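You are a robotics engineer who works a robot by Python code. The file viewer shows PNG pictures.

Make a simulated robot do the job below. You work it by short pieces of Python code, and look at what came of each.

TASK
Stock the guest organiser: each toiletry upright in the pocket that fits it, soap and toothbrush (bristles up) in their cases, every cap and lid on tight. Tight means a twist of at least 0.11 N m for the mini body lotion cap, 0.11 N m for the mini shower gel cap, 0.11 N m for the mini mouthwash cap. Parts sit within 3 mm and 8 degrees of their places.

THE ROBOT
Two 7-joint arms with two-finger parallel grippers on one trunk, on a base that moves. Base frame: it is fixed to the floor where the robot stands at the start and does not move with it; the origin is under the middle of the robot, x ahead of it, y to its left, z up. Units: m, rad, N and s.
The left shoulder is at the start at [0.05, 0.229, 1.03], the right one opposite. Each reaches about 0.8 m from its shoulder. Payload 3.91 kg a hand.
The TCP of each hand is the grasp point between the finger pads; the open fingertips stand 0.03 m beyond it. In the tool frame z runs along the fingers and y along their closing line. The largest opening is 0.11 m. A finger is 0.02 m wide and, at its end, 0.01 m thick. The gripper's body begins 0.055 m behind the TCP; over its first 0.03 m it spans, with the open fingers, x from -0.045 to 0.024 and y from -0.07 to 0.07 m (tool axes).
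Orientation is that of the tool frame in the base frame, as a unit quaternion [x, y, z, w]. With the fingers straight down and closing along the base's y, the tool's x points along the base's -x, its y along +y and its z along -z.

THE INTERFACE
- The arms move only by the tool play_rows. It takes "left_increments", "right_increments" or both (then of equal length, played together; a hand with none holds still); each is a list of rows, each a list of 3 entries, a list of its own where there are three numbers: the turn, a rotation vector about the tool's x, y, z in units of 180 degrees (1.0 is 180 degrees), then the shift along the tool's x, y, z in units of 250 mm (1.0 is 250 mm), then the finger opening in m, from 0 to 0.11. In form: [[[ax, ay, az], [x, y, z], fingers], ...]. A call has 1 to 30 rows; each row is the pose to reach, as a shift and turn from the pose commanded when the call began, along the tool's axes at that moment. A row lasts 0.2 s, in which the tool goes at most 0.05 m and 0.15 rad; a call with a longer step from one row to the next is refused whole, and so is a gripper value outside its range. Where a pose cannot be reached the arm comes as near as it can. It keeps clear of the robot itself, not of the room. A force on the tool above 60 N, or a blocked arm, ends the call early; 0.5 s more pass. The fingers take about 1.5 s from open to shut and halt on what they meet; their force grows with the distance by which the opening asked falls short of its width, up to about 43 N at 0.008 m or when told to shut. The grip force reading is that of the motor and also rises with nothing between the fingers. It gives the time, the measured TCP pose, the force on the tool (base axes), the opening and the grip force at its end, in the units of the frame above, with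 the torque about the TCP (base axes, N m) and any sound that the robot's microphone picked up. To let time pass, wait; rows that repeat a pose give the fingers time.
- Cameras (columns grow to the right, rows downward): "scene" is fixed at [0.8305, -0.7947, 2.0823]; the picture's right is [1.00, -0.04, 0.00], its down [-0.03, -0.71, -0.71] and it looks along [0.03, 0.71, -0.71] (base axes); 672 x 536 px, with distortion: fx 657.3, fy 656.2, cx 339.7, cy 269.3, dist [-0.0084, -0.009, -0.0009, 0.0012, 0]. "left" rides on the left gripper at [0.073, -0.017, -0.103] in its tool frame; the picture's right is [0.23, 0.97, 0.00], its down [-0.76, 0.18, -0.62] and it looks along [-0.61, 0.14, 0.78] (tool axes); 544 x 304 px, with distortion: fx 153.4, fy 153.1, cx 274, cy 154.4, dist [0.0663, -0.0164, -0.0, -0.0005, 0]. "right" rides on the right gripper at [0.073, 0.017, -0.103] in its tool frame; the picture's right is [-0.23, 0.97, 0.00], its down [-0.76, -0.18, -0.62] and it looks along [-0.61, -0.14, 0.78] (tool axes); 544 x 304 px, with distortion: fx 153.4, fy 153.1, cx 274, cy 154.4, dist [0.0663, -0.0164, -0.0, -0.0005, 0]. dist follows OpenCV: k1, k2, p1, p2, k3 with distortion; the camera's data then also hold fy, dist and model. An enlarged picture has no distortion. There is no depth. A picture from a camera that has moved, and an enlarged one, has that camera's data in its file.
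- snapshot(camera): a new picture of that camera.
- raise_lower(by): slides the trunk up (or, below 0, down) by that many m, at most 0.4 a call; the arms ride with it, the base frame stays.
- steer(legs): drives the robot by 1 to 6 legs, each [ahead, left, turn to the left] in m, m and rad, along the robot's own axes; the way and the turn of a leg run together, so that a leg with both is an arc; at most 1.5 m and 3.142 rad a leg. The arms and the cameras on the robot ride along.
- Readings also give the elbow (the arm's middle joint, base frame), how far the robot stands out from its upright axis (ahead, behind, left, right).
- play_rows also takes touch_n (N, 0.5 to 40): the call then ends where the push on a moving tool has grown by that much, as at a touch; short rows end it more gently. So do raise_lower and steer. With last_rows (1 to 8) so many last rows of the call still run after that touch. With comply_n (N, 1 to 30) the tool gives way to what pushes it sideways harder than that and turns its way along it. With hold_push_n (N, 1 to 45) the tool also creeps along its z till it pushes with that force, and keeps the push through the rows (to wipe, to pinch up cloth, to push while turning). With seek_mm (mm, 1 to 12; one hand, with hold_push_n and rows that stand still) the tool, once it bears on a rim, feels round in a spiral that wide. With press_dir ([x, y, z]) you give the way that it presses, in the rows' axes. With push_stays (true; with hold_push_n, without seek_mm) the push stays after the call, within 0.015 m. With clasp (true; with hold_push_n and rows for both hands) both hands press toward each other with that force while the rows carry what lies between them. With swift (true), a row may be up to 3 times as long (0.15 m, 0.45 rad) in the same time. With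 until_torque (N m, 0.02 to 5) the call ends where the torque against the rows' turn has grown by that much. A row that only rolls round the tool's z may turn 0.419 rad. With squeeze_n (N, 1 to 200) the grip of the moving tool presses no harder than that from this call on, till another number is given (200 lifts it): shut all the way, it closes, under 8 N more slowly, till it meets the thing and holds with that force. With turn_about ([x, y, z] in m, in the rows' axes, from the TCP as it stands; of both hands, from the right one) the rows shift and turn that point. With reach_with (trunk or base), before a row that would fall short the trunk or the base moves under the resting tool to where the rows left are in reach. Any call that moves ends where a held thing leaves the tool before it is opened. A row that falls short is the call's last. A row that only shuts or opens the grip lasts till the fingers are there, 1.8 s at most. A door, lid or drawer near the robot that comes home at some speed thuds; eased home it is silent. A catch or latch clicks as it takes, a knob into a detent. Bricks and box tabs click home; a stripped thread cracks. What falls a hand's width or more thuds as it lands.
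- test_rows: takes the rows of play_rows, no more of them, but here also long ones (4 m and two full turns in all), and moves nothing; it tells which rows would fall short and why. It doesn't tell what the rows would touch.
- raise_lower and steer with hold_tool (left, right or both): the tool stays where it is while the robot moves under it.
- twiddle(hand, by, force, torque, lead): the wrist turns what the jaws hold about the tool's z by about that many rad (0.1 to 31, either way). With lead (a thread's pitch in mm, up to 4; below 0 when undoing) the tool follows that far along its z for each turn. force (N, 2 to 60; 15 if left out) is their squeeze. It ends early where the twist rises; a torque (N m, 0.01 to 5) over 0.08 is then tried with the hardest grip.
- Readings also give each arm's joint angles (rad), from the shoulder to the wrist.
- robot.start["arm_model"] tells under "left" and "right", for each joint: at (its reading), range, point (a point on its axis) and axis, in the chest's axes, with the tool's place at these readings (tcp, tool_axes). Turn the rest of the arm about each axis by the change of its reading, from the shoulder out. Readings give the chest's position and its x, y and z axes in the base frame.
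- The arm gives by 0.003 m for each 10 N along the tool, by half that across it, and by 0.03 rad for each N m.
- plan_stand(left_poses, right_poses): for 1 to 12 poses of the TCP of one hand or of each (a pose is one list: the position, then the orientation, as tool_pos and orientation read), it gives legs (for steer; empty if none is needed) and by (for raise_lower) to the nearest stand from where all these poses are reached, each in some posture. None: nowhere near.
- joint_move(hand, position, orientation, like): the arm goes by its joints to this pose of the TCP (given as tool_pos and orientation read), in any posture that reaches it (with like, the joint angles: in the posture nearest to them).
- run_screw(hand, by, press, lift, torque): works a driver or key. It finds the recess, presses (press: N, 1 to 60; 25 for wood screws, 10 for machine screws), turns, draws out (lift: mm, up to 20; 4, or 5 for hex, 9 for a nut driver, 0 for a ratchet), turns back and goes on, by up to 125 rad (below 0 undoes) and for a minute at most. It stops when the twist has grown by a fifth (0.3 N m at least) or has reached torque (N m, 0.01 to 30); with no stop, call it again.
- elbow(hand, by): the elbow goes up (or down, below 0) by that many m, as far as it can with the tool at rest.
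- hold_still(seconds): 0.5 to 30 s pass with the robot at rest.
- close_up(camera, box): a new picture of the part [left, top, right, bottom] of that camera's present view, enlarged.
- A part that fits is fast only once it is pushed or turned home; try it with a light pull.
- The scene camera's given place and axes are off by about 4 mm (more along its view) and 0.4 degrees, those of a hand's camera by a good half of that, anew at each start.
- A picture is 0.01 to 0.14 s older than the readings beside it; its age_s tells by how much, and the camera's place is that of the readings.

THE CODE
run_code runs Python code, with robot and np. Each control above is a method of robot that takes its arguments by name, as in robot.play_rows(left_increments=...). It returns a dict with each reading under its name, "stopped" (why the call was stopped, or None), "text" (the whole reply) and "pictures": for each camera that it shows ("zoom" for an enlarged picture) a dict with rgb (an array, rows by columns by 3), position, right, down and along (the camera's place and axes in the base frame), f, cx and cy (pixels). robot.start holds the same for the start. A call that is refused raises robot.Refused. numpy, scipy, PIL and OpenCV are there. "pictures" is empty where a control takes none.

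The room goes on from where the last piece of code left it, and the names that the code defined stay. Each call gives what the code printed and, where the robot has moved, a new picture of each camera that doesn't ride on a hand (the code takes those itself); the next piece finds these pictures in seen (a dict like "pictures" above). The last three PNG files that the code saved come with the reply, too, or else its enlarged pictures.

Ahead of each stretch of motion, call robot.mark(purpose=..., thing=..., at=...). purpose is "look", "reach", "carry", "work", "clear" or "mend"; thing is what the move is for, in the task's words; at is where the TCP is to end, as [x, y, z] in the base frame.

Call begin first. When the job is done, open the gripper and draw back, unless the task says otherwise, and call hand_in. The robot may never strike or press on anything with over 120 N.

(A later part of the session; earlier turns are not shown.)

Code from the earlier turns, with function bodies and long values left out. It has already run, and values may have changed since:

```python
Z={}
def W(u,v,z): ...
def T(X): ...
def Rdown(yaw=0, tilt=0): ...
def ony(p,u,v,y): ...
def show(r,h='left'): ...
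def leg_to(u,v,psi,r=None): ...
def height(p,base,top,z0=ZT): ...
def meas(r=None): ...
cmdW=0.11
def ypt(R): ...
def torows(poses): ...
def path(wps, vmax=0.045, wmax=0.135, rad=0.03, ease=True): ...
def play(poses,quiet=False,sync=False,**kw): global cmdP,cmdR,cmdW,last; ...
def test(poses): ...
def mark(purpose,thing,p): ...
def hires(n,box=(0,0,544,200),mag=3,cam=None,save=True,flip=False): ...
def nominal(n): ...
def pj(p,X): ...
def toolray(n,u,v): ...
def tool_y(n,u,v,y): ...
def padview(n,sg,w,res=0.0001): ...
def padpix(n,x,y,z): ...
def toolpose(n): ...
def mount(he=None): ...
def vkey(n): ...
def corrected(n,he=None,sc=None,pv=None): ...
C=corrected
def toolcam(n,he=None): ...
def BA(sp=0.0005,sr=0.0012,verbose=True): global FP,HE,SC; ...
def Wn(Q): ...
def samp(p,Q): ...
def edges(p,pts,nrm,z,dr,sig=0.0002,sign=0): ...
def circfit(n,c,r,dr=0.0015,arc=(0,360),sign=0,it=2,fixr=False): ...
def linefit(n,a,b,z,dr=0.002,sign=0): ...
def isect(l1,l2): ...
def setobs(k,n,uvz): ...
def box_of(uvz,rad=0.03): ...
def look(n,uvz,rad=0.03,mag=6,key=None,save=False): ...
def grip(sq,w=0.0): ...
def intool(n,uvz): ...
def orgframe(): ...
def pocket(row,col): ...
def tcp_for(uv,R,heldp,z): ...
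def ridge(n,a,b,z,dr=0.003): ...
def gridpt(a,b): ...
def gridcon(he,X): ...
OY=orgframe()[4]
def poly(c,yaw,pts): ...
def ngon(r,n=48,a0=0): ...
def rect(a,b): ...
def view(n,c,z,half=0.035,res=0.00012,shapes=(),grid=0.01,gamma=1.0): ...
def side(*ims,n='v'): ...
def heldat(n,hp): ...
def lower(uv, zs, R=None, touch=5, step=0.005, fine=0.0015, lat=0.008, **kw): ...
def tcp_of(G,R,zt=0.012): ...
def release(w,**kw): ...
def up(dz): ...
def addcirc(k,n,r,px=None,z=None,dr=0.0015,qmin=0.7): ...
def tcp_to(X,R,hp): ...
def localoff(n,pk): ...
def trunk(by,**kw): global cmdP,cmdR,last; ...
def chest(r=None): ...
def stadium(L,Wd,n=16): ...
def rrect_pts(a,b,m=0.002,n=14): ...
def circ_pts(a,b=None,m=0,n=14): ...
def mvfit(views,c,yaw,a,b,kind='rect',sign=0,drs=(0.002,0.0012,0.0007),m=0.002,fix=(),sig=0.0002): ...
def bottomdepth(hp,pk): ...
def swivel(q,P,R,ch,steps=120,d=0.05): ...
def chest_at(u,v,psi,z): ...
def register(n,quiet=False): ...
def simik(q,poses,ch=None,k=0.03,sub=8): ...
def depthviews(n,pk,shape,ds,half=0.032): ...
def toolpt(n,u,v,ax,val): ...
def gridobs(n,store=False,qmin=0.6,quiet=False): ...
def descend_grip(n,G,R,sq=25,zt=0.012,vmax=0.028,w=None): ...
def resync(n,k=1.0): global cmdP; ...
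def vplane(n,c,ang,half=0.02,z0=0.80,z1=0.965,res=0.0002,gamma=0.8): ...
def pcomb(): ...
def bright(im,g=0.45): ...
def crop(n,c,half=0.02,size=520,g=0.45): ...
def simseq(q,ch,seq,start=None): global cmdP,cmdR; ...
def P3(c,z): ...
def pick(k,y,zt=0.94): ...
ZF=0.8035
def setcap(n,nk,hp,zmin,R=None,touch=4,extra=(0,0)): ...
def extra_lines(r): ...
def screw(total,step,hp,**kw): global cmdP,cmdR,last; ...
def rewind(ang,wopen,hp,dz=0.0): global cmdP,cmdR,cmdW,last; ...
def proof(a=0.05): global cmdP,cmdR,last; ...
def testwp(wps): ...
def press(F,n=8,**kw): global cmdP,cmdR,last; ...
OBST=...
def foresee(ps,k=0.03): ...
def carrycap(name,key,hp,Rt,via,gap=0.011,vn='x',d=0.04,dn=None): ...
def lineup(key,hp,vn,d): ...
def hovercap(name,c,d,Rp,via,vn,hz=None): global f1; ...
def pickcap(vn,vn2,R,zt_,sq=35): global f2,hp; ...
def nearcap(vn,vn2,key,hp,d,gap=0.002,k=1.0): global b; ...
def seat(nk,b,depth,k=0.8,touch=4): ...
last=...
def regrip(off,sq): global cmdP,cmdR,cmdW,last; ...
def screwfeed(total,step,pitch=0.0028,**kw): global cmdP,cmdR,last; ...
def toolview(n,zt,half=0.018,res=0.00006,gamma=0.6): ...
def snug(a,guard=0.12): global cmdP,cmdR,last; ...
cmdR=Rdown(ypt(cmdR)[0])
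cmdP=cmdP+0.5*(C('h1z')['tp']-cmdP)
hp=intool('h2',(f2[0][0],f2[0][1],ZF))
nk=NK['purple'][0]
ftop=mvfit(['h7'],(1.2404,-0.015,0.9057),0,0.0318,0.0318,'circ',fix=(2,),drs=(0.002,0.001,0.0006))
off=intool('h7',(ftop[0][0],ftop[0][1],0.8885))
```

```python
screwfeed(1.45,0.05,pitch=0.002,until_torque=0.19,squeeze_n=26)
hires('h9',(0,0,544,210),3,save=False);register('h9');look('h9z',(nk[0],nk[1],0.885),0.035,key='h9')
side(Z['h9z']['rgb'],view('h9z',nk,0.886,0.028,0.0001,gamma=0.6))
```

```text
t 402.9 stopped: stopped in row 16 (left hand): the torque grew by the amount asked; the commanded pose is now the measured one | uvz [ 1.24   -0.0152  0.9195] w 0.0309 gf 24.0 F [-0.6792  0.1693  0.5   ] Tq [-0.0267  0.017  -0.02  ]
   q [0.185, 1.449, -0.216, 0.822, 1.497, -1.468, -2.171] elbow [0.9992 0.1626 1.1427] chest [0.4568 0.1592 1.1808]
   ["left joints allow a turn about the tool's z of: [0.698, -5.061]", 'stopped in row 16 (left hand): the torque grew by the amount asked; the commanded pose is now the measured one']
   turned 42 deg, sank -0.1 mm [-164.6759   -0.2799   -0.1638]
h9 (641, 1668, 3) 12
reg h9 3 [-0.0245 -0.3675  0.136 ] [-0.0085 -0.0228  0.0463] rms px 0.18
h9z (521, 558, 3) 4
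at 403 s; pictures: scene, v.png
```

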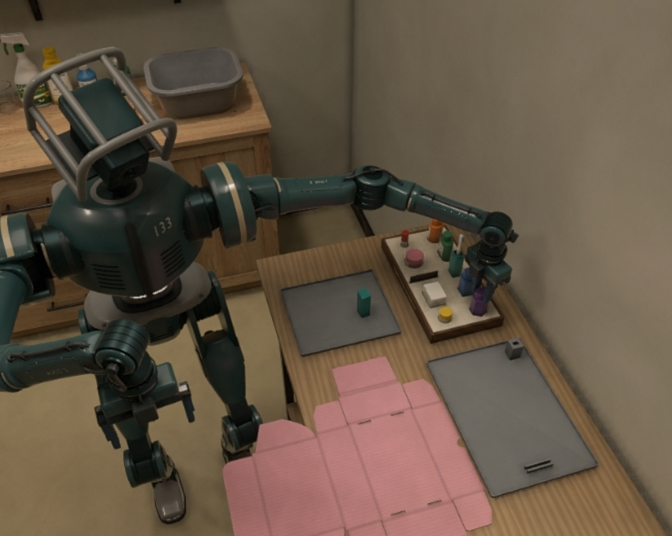

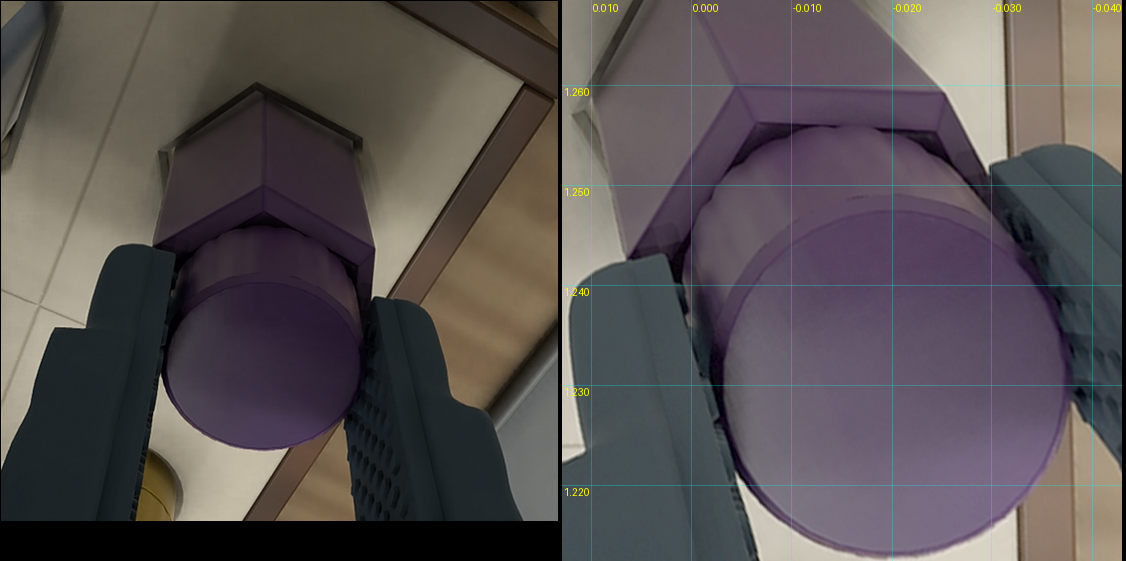

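```python
snug(0.085,guard=0.3)
look('ha',(nk[0],nk[1],0.885),0.035)
side(Z['ha']['rgb'],view('ha',nk,0.884,0.028,0.0001,gamma=0.6))
```

```text
t 405.3 stopped: None | uvz [ 1.2399 -0.0153  0.9193] w 0.0309 gf 24.9 F [-0.2921  1.7218  0.2   ] Tq [ 0.0558 -0.0242  0.17  ]
   q [0.187, 1.449, -0.218, 0.824, 1.494, -1.47, -2.25] elbow [0.9992 0.1626 1.1427] chest [0.4572 0.1593 1.1807]
   ["left joints allow a turn about the tool's z of: [0.698, -5.236]"]
[-169.4018   -0.1852   -0.3115]
ha (507, 544, 3) 4
at 405 s; pictures: scene, v.png
```

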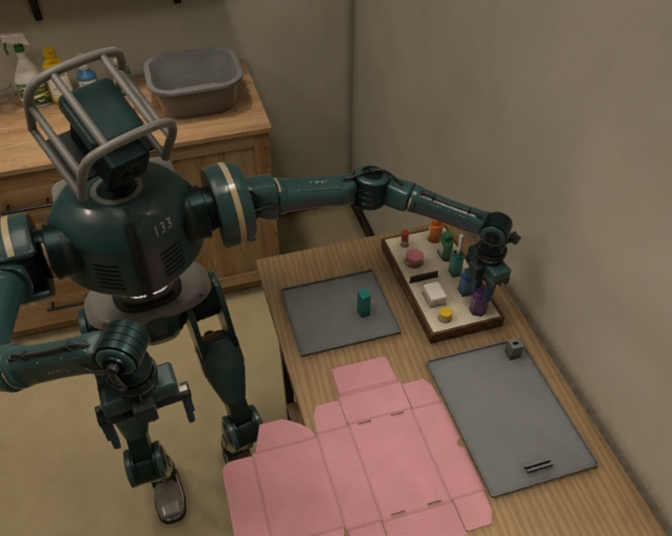

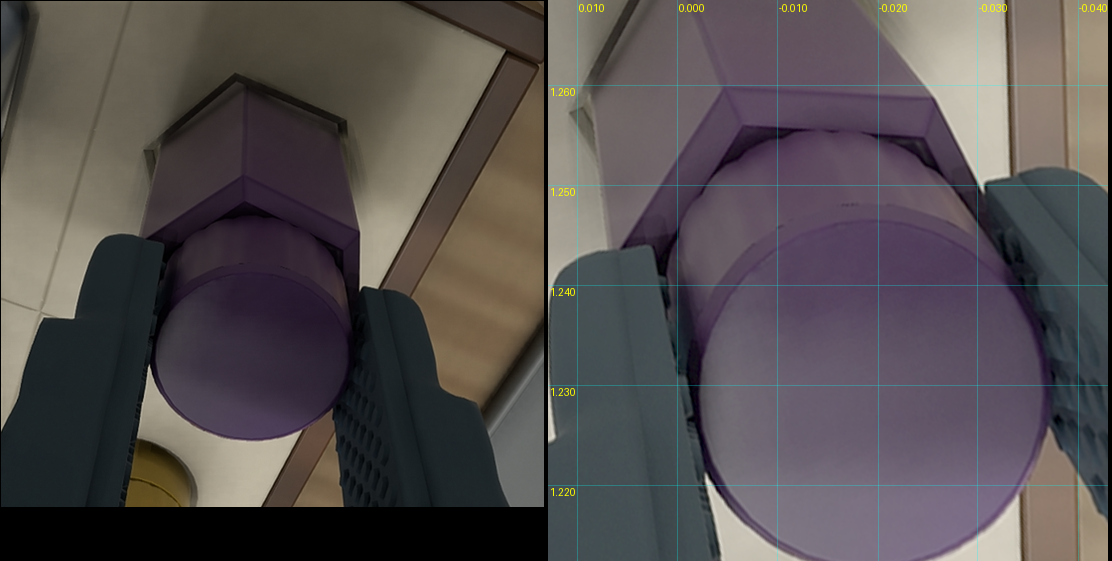

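```python
ft=mvfit(['h1','h2w','d1'],(0.968,0.081,0.8765),8,0.026,0.030,'rect',drs=(0.002,0.001,0.0006),m=0.004)
c=(1.2355,0.1254)
fc=mvfit(['f3','g6','ga','h6','c3'],(c[0],c[1],0.907),OY,0.0215,0.0255,'rect',drs=(0.001,0.0007,0.0005),m=0.004)
side(*[view(n,c,fc[0][2],0.022,0.00012,[poly(fc[0],fc[1],rect(fc[2],fc[3]))],gamma=0.7) for n in('f3','g6','ga','h6','c3')])
side(*[view(n,c,0.899,0.022,0.00012,[poly(fc[0],fc[1],rect(ft[2],ft[3]))],gamma=0.7) for n in('f3','g6','ga','h6','c3')],n='w')
side(*[view(n,ft[0],ft[0][2],0.022,0.00012,[poly(ft[0],ft[1],rect(ft[2],ft[3]))],gamma=0.7) for n in('h1','h2w','d1')],*[view(n,ft[0],ZF,0.022,0.00012,[poly(ft[0],ft[1],rect(ft[2],ft[3]))],gamma=0.7) for n in('h1','d1')],n='x')
```

```text
fit ['h1', 'h2w', 'd1'] [0.9683 0.0801 0.8763] yaw 8.92 size [25.99 31.39] q [1.   0.91 0.98]
fit ['f3', 'g6', 'ga', 'h6', 'c3'] [1.2348 0.1257 0.9068] yaw 1.52 size [21.12 24.87] q [0.98 1.   1.   1.   1.  ]
at 405 s; pictures: v.png, w.png, x.png
```

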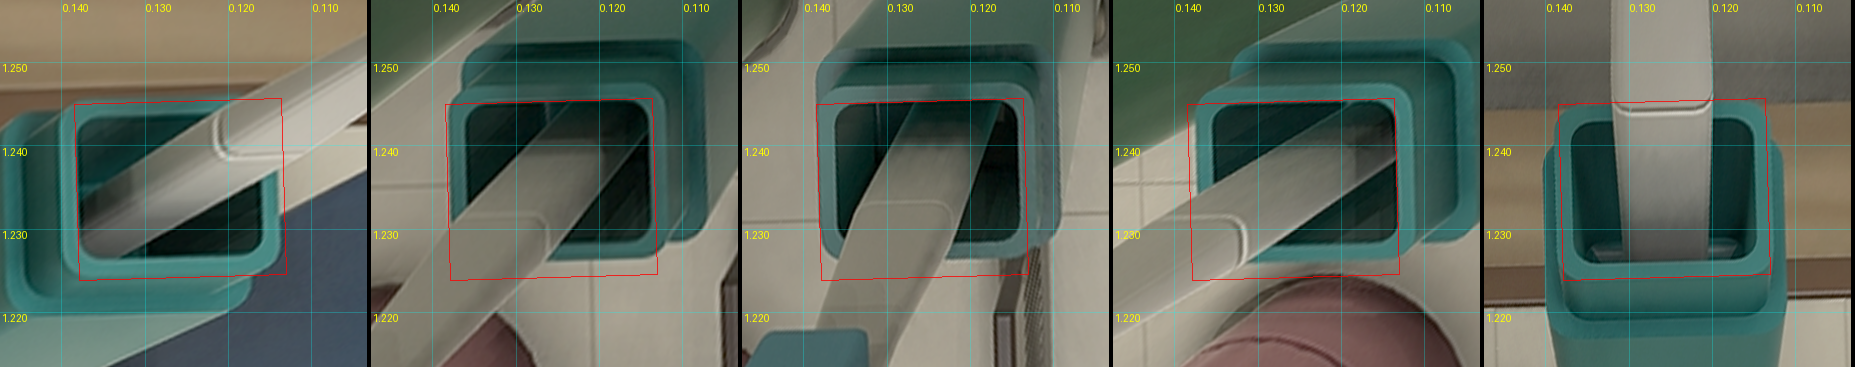

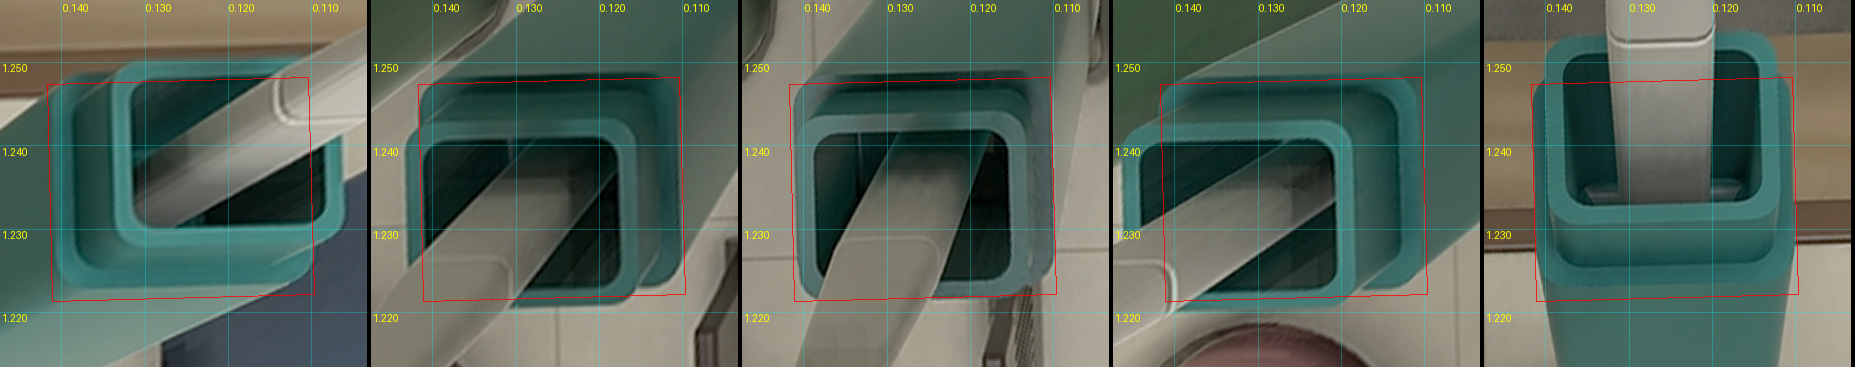

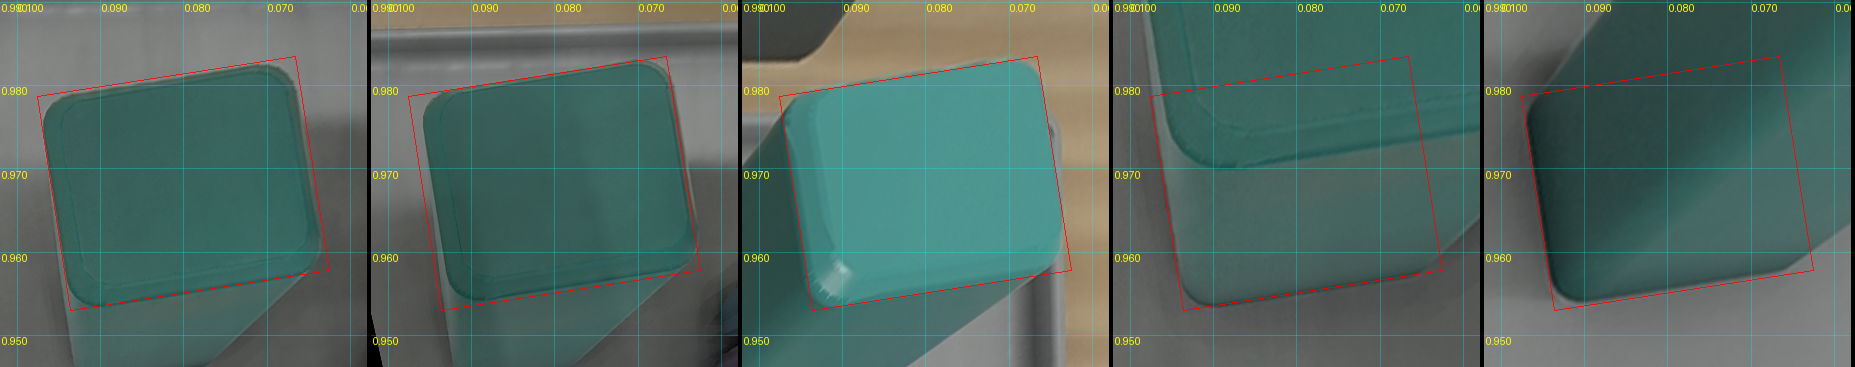

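```python
fc=mvfit(['f3','g6','ga','h6','c3'],(1.2357,0.1255,0.9055),OY,0.0205,0.026,'rect',drs=(0.0008,0.0006,0.0004),m=0.004)
side(*[view(n,c,fc[0][2],0.022,0.00012,[poly(fc[0],fc[1],rect(fc[2],fc[3]))],gamma=0.7) for n in('f3','g6','ga','h6','c3')])
side(*[view(n,c,0.963,0.022,0.00012,[poly(fc[0],fc[1],rect(0.022,0.027))],gamma=0.7) for n in('f3','ga','h6','h9')],n='w')
side(vplane('f3',(1.2357,0.1255),0,0.025,0.89,0.975,0.00012),vplane('h6',(1.2357,0.1255),0,0.025,0.89,0.975,0.00012),vplane('h9',(1.2357,0.1255),0,0.025,0.89,0.975,0.00012),vplane('ga',(1.2357,0.1255),90,0.025,0.89,0.975,0.00012),n='x')
```

```text
fit ['f3', 'g6', 'ga', 'h6', 'c3'] [1.2359 0.1258 0.9054] yaw 1.49 size [21.37 26.39] q [1. 1. 1. 1. 1.]
at 405 s; pictures: v.png, w.png, x.png
```

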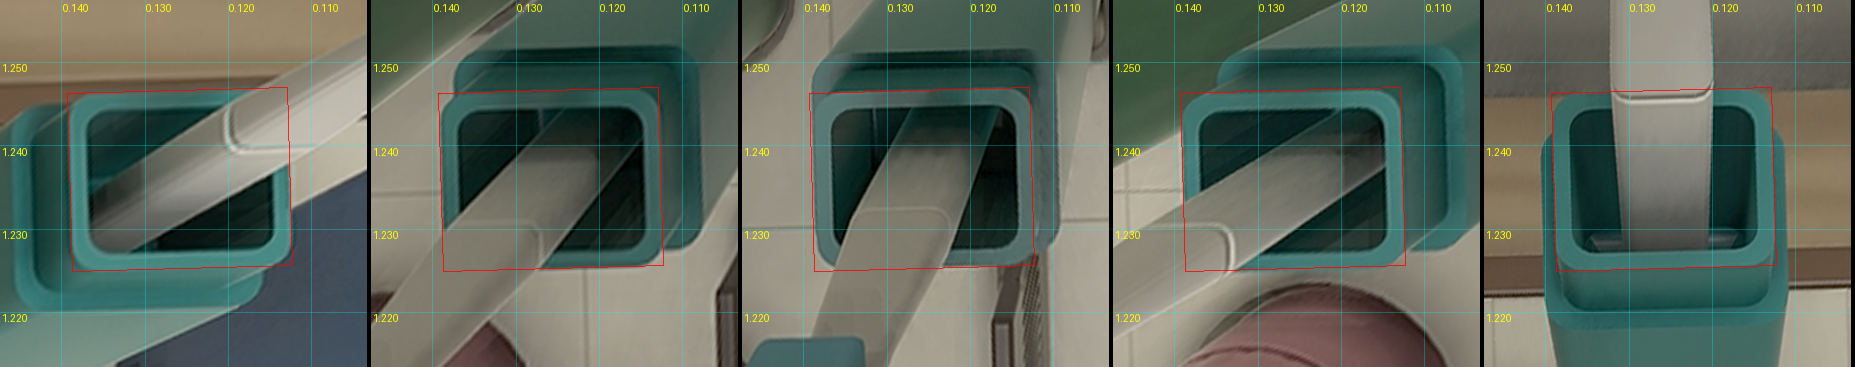

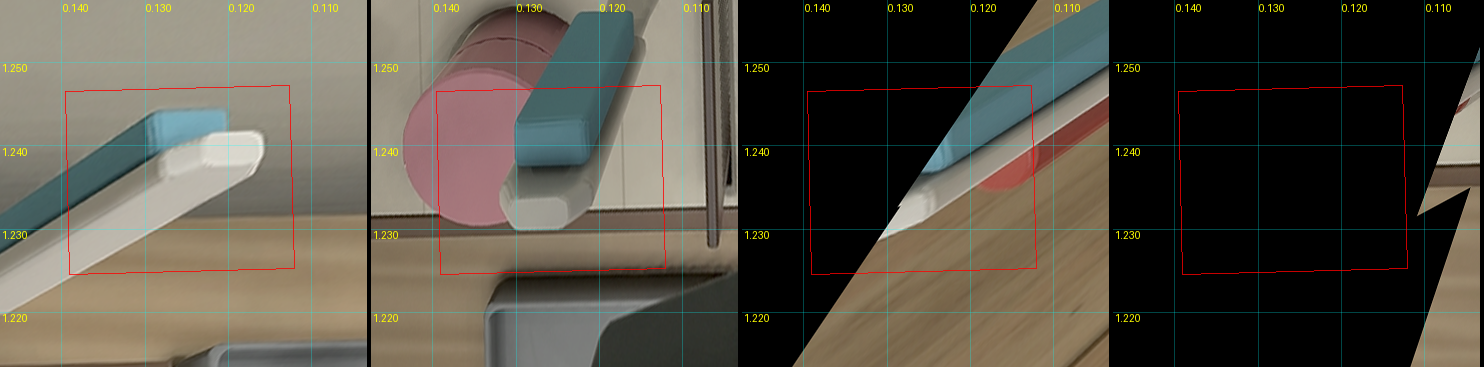

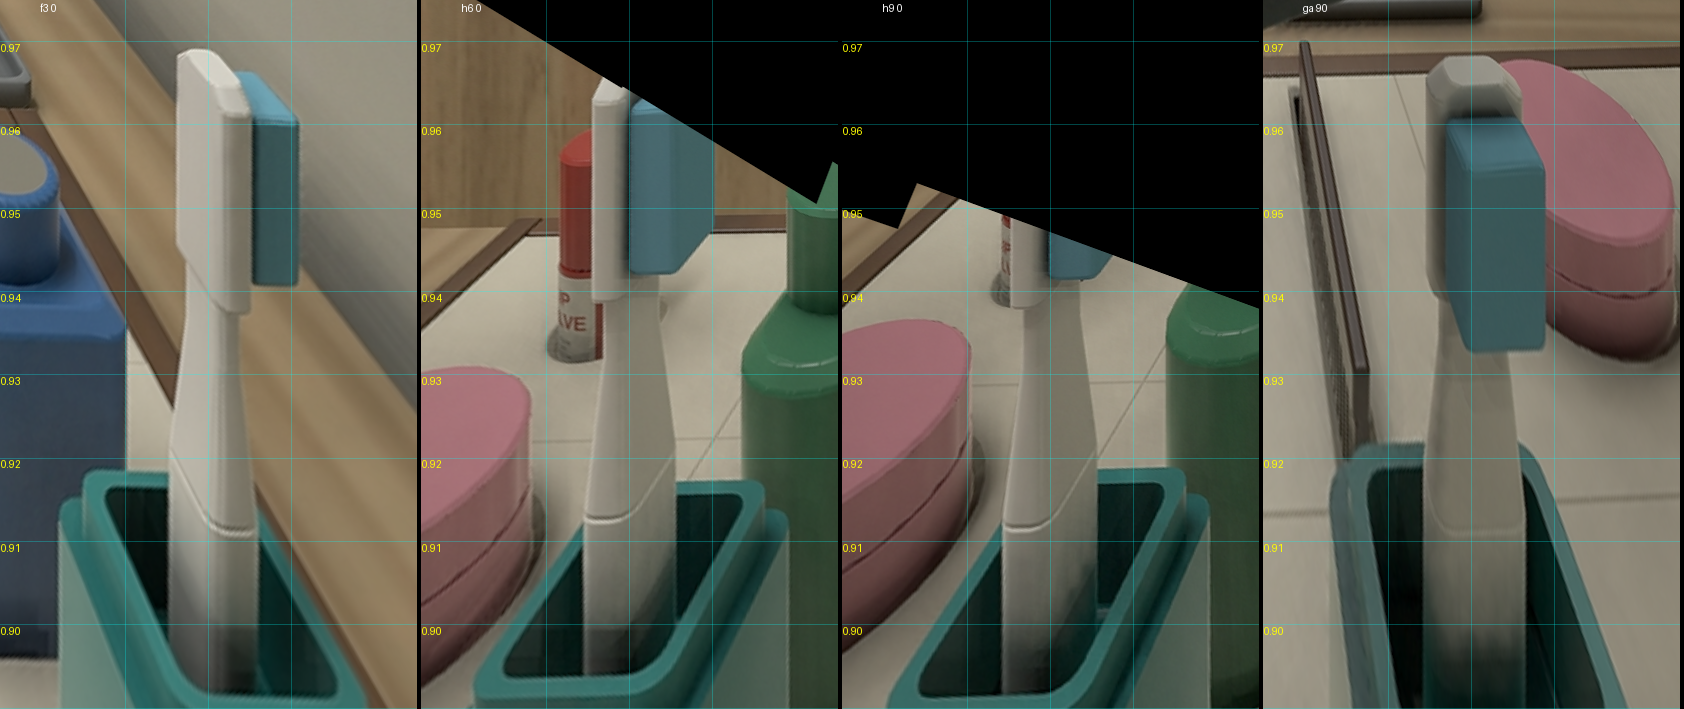

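```python
mark('clear','mini mouthwash cap',up(0.035))
release(0.045,quiet=True);print(extra_lines(last))
p0=T(cmdP);cmdR=Rdown(ypt(cmdR)[0]);Rp=Rdown(8.9-90);ct=(0.9683,0.0802)
ps=path([((p0[0],p0[1],0.96),None,None),((1.17,0.008,0.968),Rdown(-145),0.042),((0.985,0.075,0.95),Rp,0.04),((ct[0],ct[1],0.935),Rp,None),((ct[0],ct[1],0.918),Rp,None)],vmax=0.045,rad=0.03,wmax=0.145)
OB=dict(OBST);ok=foresee(ps+[(W(ct[0],ct[1],0.862),Rp,0.038)])
print(np.round([T(p[0]) for p in ps],3))
if ok:
    mark('reach','toothbrush case lid',(ct[0],ct[1],0.864))
    play(ps)
    hires('i1',(0,0,544,210),3);look('i1z',(ct[0],ct[1],0.85),0.045,key='i1')
    f1=mvfit(['i1z'],(ct[0],ct[1],0.8755),8.9,0.0252,0.0303,'rect',fix=(2,),drs=(0.002,0.001,0.0006),m=0.004)
    side(view('i1z',f1[0],f1[0][2],0.025,0.0001,[poly(f1[0],f1[1],rect(f1[2],f1[3]))],gamma=0.7),view('i1z',f1[0],ZF,0.025,0.0001,[poly(f1[0],f1[1],rect(f1[2],f1[3]))],gamma=0.7))
```

```text
["left joints allow a turn about the tool's z of: [0.698, -5.236]"]
lowest elbow [0.9994 0.1641 1.155 ] clear 0.120 teallid end q [-0.4142  2.2889 -1.0091  2.1999  2.1535 -0.0321 -0.2164] margins [0.74 0.12 1.41 0.23 0.56 0.5  0.75] | 15 every row is in reach
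[[ 1.24  -0.015  0.943]
 [ 1.223 -0.01   0.962]
 [ 1.2   -0.002  0.965]
 [ 1.177  0.006  0.966]
 [ 1.154  0.014  0.966]
 [ 1.13   0.022  0.964]
 [ 1.107  0.031  0.962]
 [ 1.083  0.039  0.96 ]
 [ 1.06   0.048  0.957]
 [ 1.036  0.057  0.955]
 [ 1.013  0.065  0.953]
 [ 0.989  0.073  0.95 ]
 [ 0.969  0.08   0.933]
 [ 0.968  0.08   0.918]]
t 410.5 stopped: None | uvz [0.9689 0.083  0.919 ] w 0.0406 gf 0.0 F [ 0.8486  0.5099 -0.7   ] Tq [-0.0364  0.0194  0.02  ]
   q [-0.103, 2.41, -1.143, 2.272, 2.236, -0.237, -0.354] elbow [0.9148 0.1461 1.3996] chest [0.4567 0.1592 1.1807]
   ypt [-81.2533  -0.1269   0.1908] err mm [0.5533 2.778  1.    ] deg [ 0.1546 -0.169  -0.1531] ["left joints allow a turn about the tool's z of: [2.967, -3.84]"]
i1 (641, 1668, 3) 12
i1z (575, 584, 3) 6
fit ['i1z'] [0.9686 0.0798 0.8755] yaw 9.04 size [26.15 31.1 ] q [1.]
at 410 s; pictures: scene, i1.png, v.png
```

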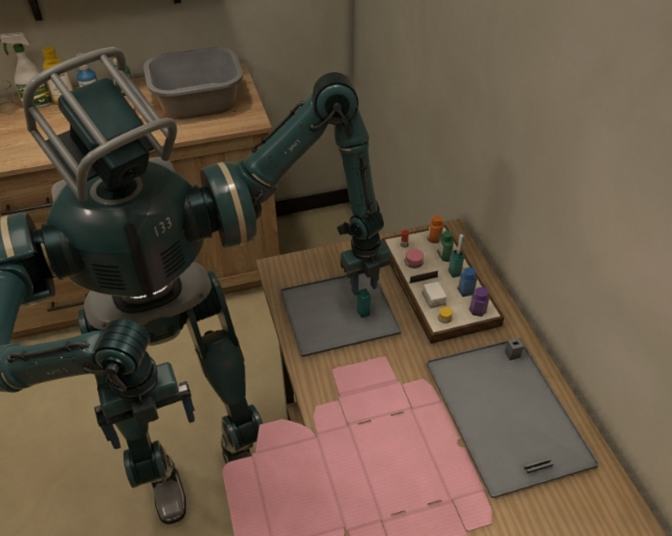

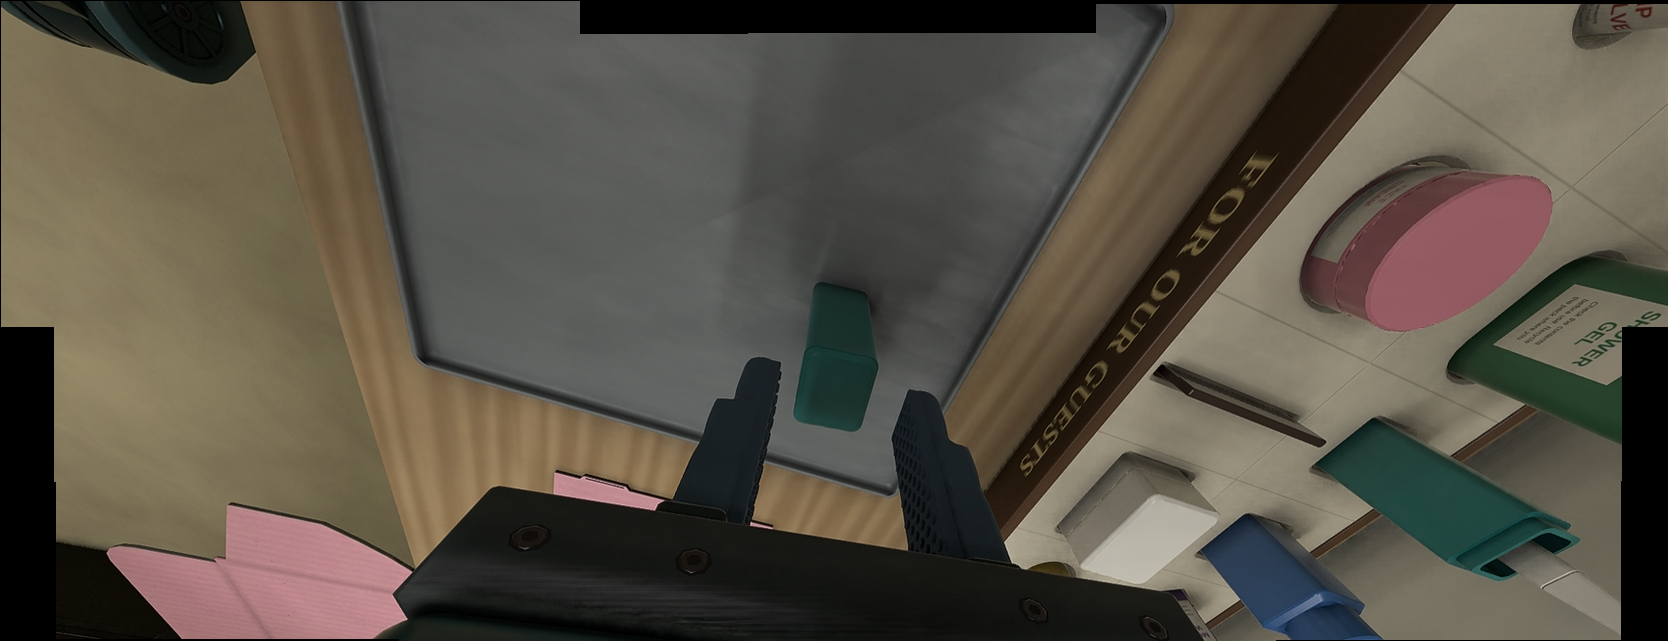

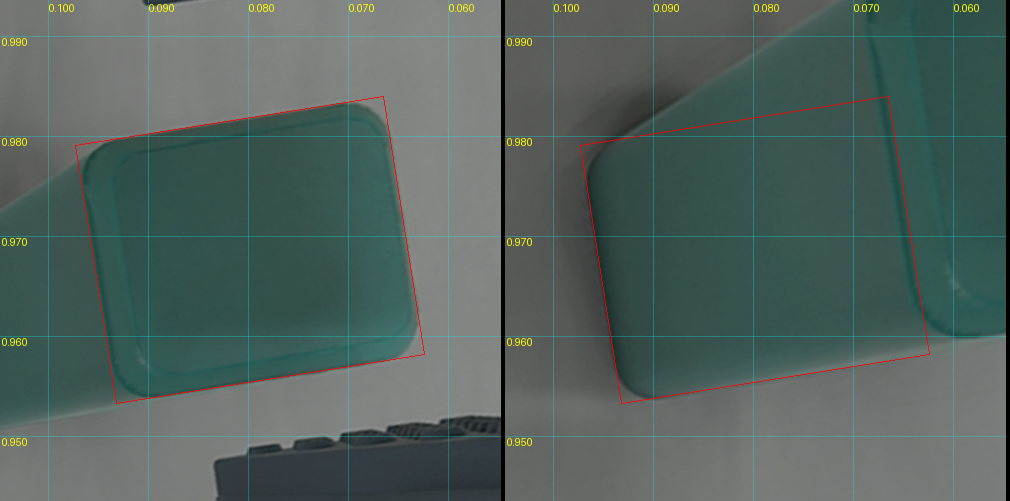

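```python
Rp=Rdown(f1[1]-90)
cmdP=cmdP+0.5*(C('i1z')['tp']-cmdP)
ps=path([((f1[0][0],f1[0][1],0.9),Rp,0.04),((f1[0][0],f1[0][1],0.865),Rp,0.038)],vmax=0.02)
if foresee(ps):
    play(ps);grip(35)
    hires('i2',(0,0,544,304),3);look('i2z',(ct[0],ct[1],0.83),0.04,key='i2')
    side(view('i2z',f1[0],ZF,0.025,0.0001,[poly(f1[0],f1[1],rect(0.0258,0.0308))],gamma=0.7),view('i2',f1[0],0.8755,0.025,0.0001,[poly(f1[0],f1[1],rect(0.0258,0.0308))],gamma=0.7))
    print(T(C('i2')['tp']),ypt(C('i2')['tr']))
```

```text
lowest elbow [0.944  0.0966 1.3541] clear 0.123 teallid end q [-0.3932  2.293  -1.0182  2.2031  2.1571 -0.0454 -0.2214] margins [0.76 0.18 1.43 0.25 0.64 1.79 2.67] | 5 every row is in reach
t 411.8 stopped: None | uvz [0.9701 0.0809 0.865 ] w 0.0381 gf 0.1 F [-0.6789 -0.243   0.8   ] Tq [ 0.0024 -0.0315  0.02  ]
   q [-0.401, 2.297, -1.014, 2.204, 2.178, -0.045, -0.244] elbow [0.9432 0.0966 1.3536] chest [0.4568 0.1592 1.1807]
   ypt [-81.1577  -0.0634   0.0955] err mm [1.4431 1.0915 0.    ] deg [ 0.0775 -0.0845 -0.1958] ["left joints allow a turn about the tool's z of: [3.142, -3.84]"]
t 412.8 stopped: None | uvz [0.9683 0.0811 0.8654] w 0.0254 gf 32.4 F [-0.121  -0.4851  0.7   ] Tq [-0.017   0.0145 -0.02  ]
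   q [-0.405, 2.3, -1.012, 2.208, 2.18, -0.038, -0.243] elbow [0.9422 0.0926 1.3556] chest [0.4567 0.1592 1.1807]
   ypt [-81.1577  -0.0634   0.0955] err mm [-0.376   1.2359  0.4   ] deg [ 0.0775 -0.0845 -0.1958] ["left joints allow a turn about the tool's z of: [3.142, -3.84]"]
i2 (932, 1668, 3) 16
i2z (567, 609, 3) 6
[0.9681 0.081  0.8653] [-81.1483  -0.1311   0.1002]
at 413 s; pictures: scene, i2.png, v.png
```

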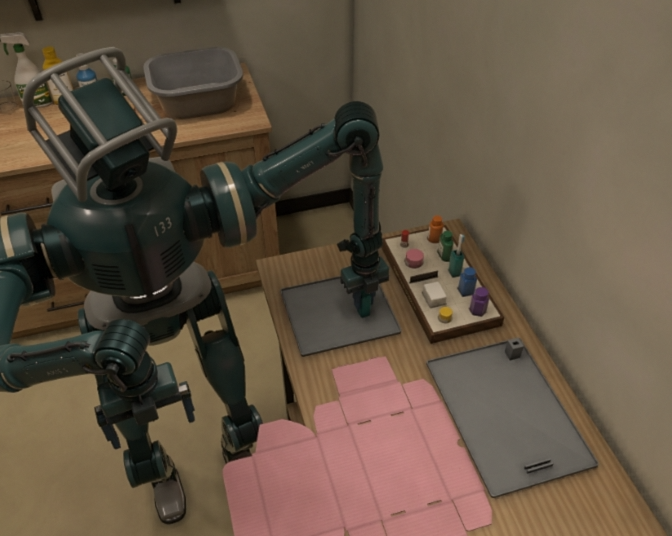

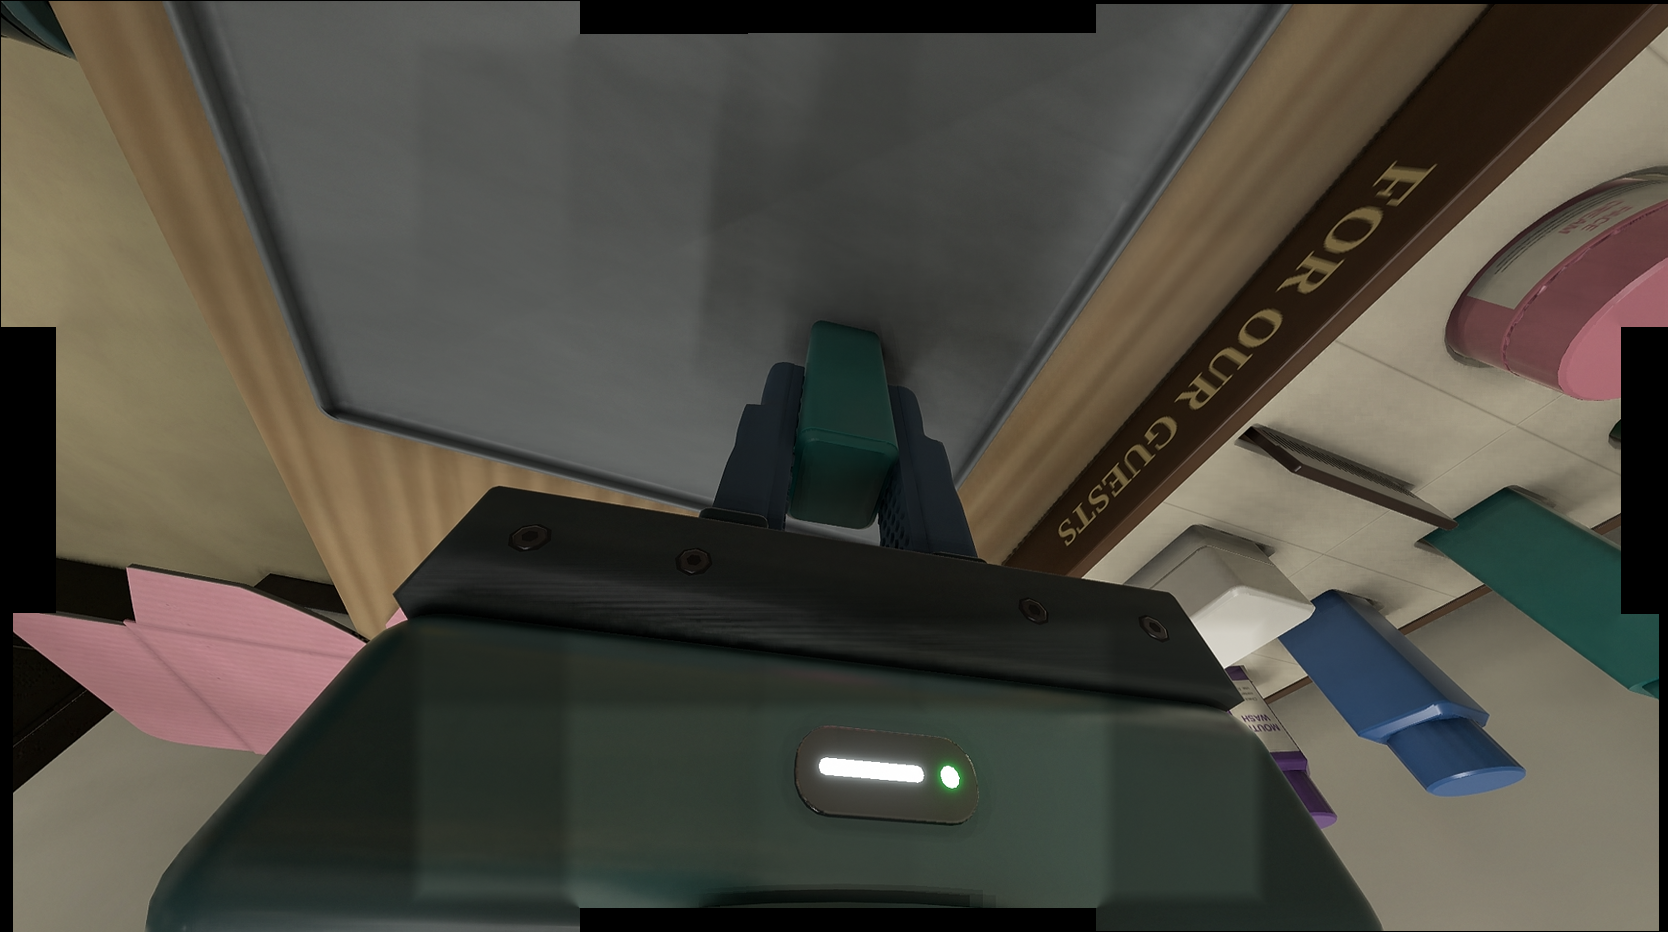

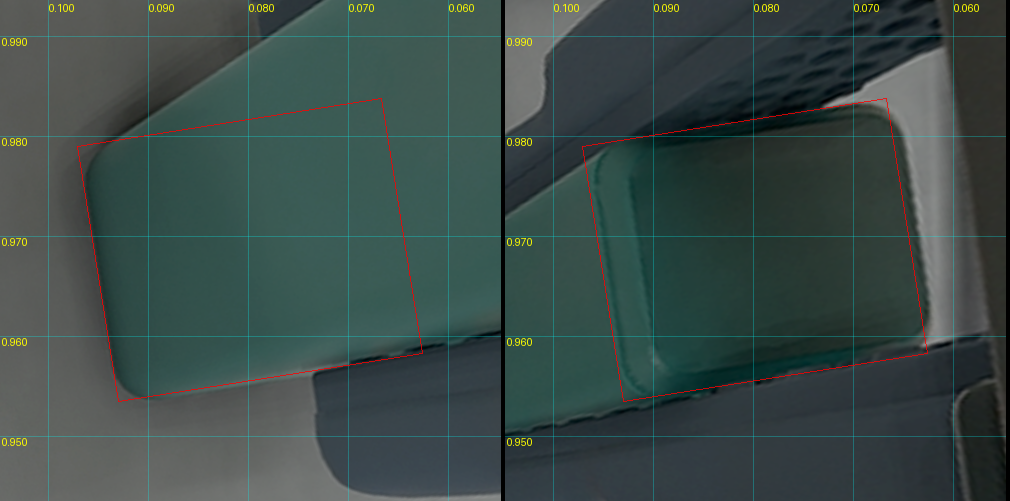

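```python
hp=intool('i2z',(0.9685,0.0798,ZF));print(hp)
ht=intool('i2z',(0.9685,0.0794,0.8755));print(ht)
Rt=Rdown(ypt(C('i2z')['tr'])[0]+OY-f1[1]);print(ypt(Rt))
TC=np.array([1.2359,0.1257,0.9054])
hov=tcp_to((1.238,0.1256,0.976),Rt,hp);p0=T(cmdP)
ps=path([((p0[0]+0.004,p0[1],0.895),None,None),((1.05,0.095,0.975),None,None),((1.17,0.116,1.058),Rt,None),((hov[0],hov[1],1.058),Rt,None),(hov,Rt,None)],vmax=0.045,rad=0.025)
ok=foresee(ps+[(W(hov[0],hov[1],z),Rt,0) for z in(1.0,0.95)])
print(np.round([T(p[0]) for p in ps],3))
if ok:
    mark('carry','toothbrush case lid',(TC[0],TC[1],0.898+hp[2]))
    play(ps)
    hires('i3',(0,0,544,210),3);register('i3');look('i3z',(1.237,0.1256,0.95),0.04,key='i3',save=True)
    b=heldat('i3z',hp);print(b,heldat('i3z',ht),ypt(C('i3z')['tr']))
    side(*[view('i3z',TC,z,0.022,0.0001,[poly(c_,OY,rect(*s_))],gamma=0.7) for z,c_,s_ in((b[2],b,(0.0258,0.0308)),(0.9054,TC,(0.0214,0.0264)))])
```

```text
[-0.0014  0.0001  0.0618]
[-0.0016  0.0002 -0.0102]
[-88.6954   0.       0.    ]
lowest elbow [0.9799 0.2223 1.2615] clear 0.110 brush end q [ 0.4737  1.9213 -1.3184  1.0416  2.3279 -1.1085 -1.141 ] margins [0.93 0.17 1.25 0.29 0.51 0.7  1.86] | 12 every row is in reach
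[[0.973 0.08  0.888]
 [0.999 0.085 0.922]
 [1.029 0.091 0.953]
 [1.06  0.097 0.982]
 [1.095 0.103 1.006]
 [1.131 0.109 1.031]
 [1.167 0.115 1.053]
 [1.209 0.122 1.058]
 [1.237 0.127 1.053]
 [1.238 0.127 1.038]]
t 415.3 stopped: None | uvz [1.236  0.1251 1.039 ] w 0.0254 gf 32.7 F [ 0.7518  0.1217 -0.2   ] Tq [-0.017   0.0145  0.01  ]
   q [0.349, 2.077, -1.159, 1.061, 2.393, -1.246, -1.157] elbow [0.9634 0.2234 1.3075] chest [0.4566 0.1593 1.1806]
   ypt [-88.7954  -0.1875   0.434 ] err mm [-1.8693 -1.8449  1.221 ] deg [ 0.1969 -0.4298 -0.0992] ["left joints allow a turn about the tool's z of: [1.92, -4.363]"]
i3 (641, 1668, 3) 12
reg i3 7 [-0.1668 -0.5835  0.0947] [-0.0021  0.0087  0.0342] rms px 0.13
i3z (454, 539, 3) 2
[1.2368 0.1242 0.9767] [1.2363 0.1238 1.0487] [-88.774   -0.1109   0.4299]
at 415 s; pictures: scene, i3.png, i3z.png, v.png
```

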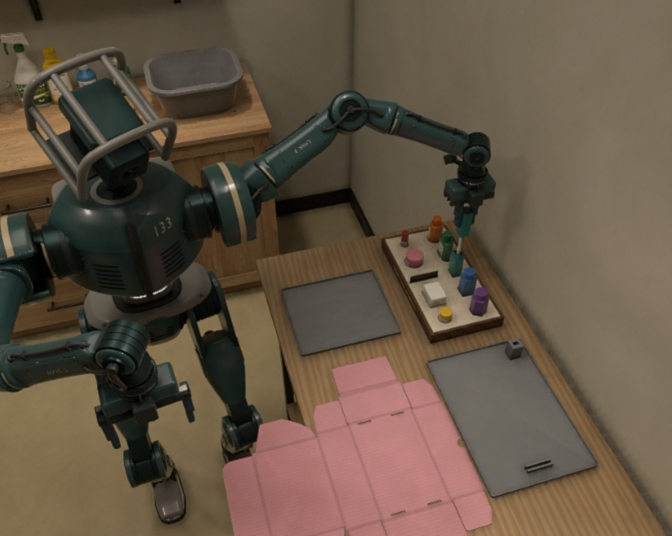

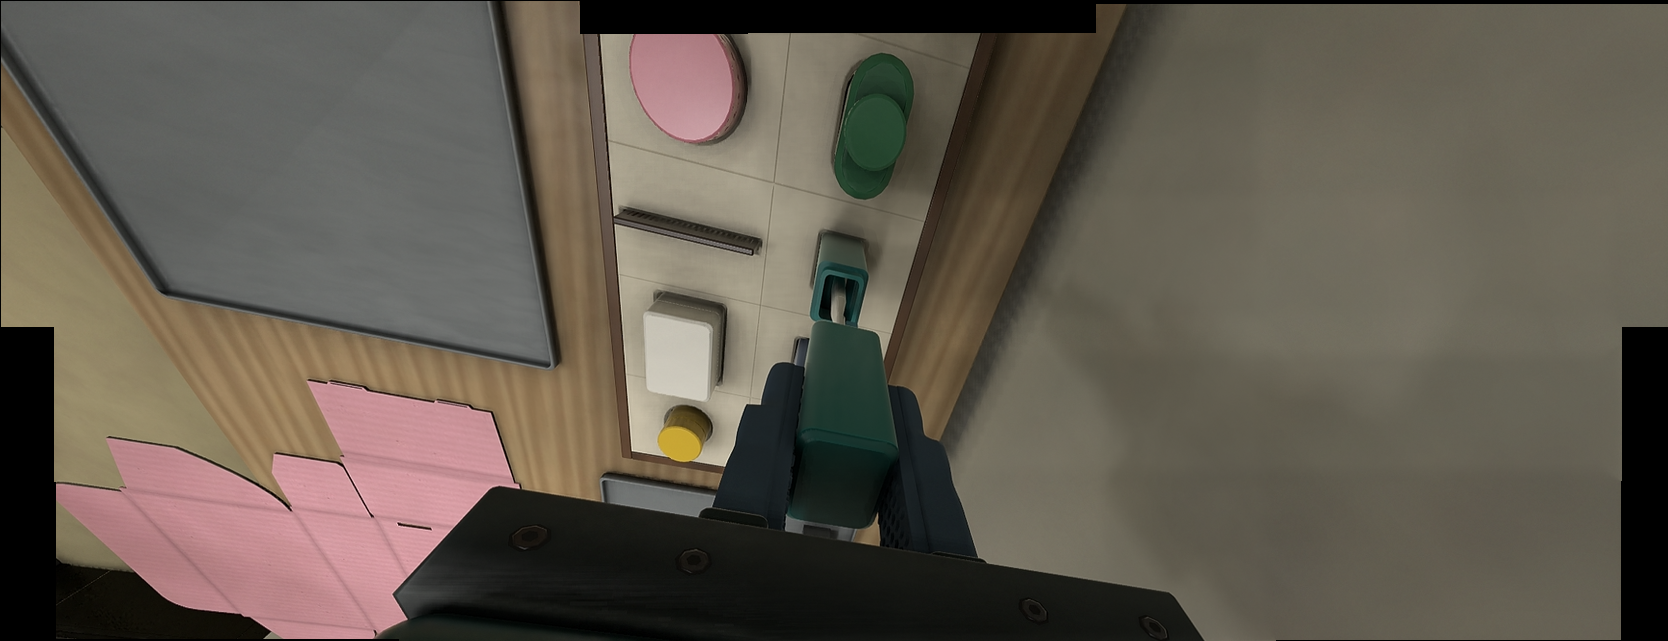

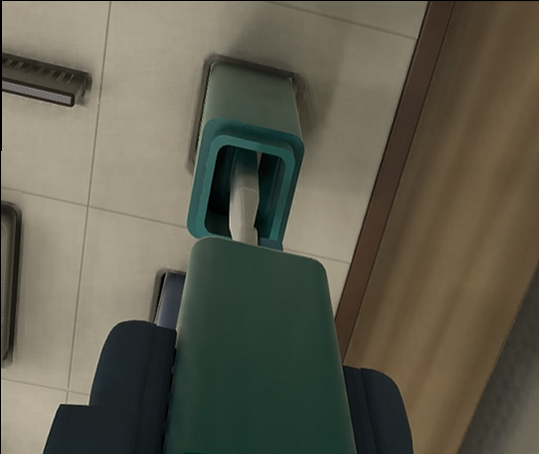

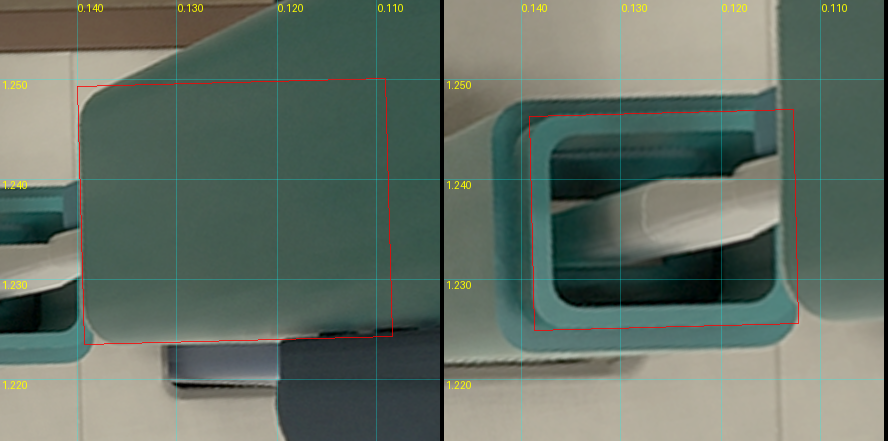

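```python
p0=T(cmdP);dz=b[2]-0.9105
zz=list(np.linspace(0,dz,15)[1:])
ps=[(W(p0[0]-0.001*max(0,(z-0.03)/(dz-0.03)),p0[1]+0.0008*min(1,z/0.01),p0[2]-z),cmdR,cmdW) for z in zz]
play(ps,touch_n=3)
hires('i4',(0,0,544,210),3,save=False);register('i4');look('i4z',(1.236,0.1256,0.905),0.035,key='i4',save=True)
b=heldat('i4z',hp);print(b,(TC-b)*1000,heldat('i4z',ht),ypt(C('i4z')['tr']))
side(*[view('i4z',TC,z,0.024,0.0001,[poly(c_,OY,rect(*s_))],gamma=0.7) for z,c_,s_ in((b[2],b,(0.0258,0.0308)),(0.9054,TC,(0.0214,0.0264)),(0.898,TC,(0.0258,0.0308)))])
```

```text
t 418.5 stopped: None | uvz [1.2369 0.1265 0.9731] w 0.0254 gf 32.4 F [-0.0486  0.2183 -0.7   ] Tq [-0.0121 -0.0485 -0.01  ]
   q [0.393, 1.976, -1.258, 1.068, 2.372, -1.122, -1.148] elbow [0.9734 0.22   1.2789] chest [0.4569 0.1592 1.1806]
   ypt [-88.7951  -0.2089   0.2733] err mm [ 0.0029 -1.2134  1.5318] deg [ 0.2148 -0.2686 -0.0992] ["left joints allow a turn about the tool's z of: [1.92, -4.363]"]
i4 (641, 1668, 3) 12
reg i4 6 [ 0.7717 -0.4188 -0.0072] [-0.0012 -0.0059 -0.026 ] rms px 0.13
i4z (415, 539, 3) 2
[1.2379 0.1247 0.911 ] [-2.0308  1.0374 -5.5512] [1.2376 0.1242 0.983 ] [-88.7461  -0.1605   0.2875]
at 418 s; pictures: scene, i4z.png, v.png
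```

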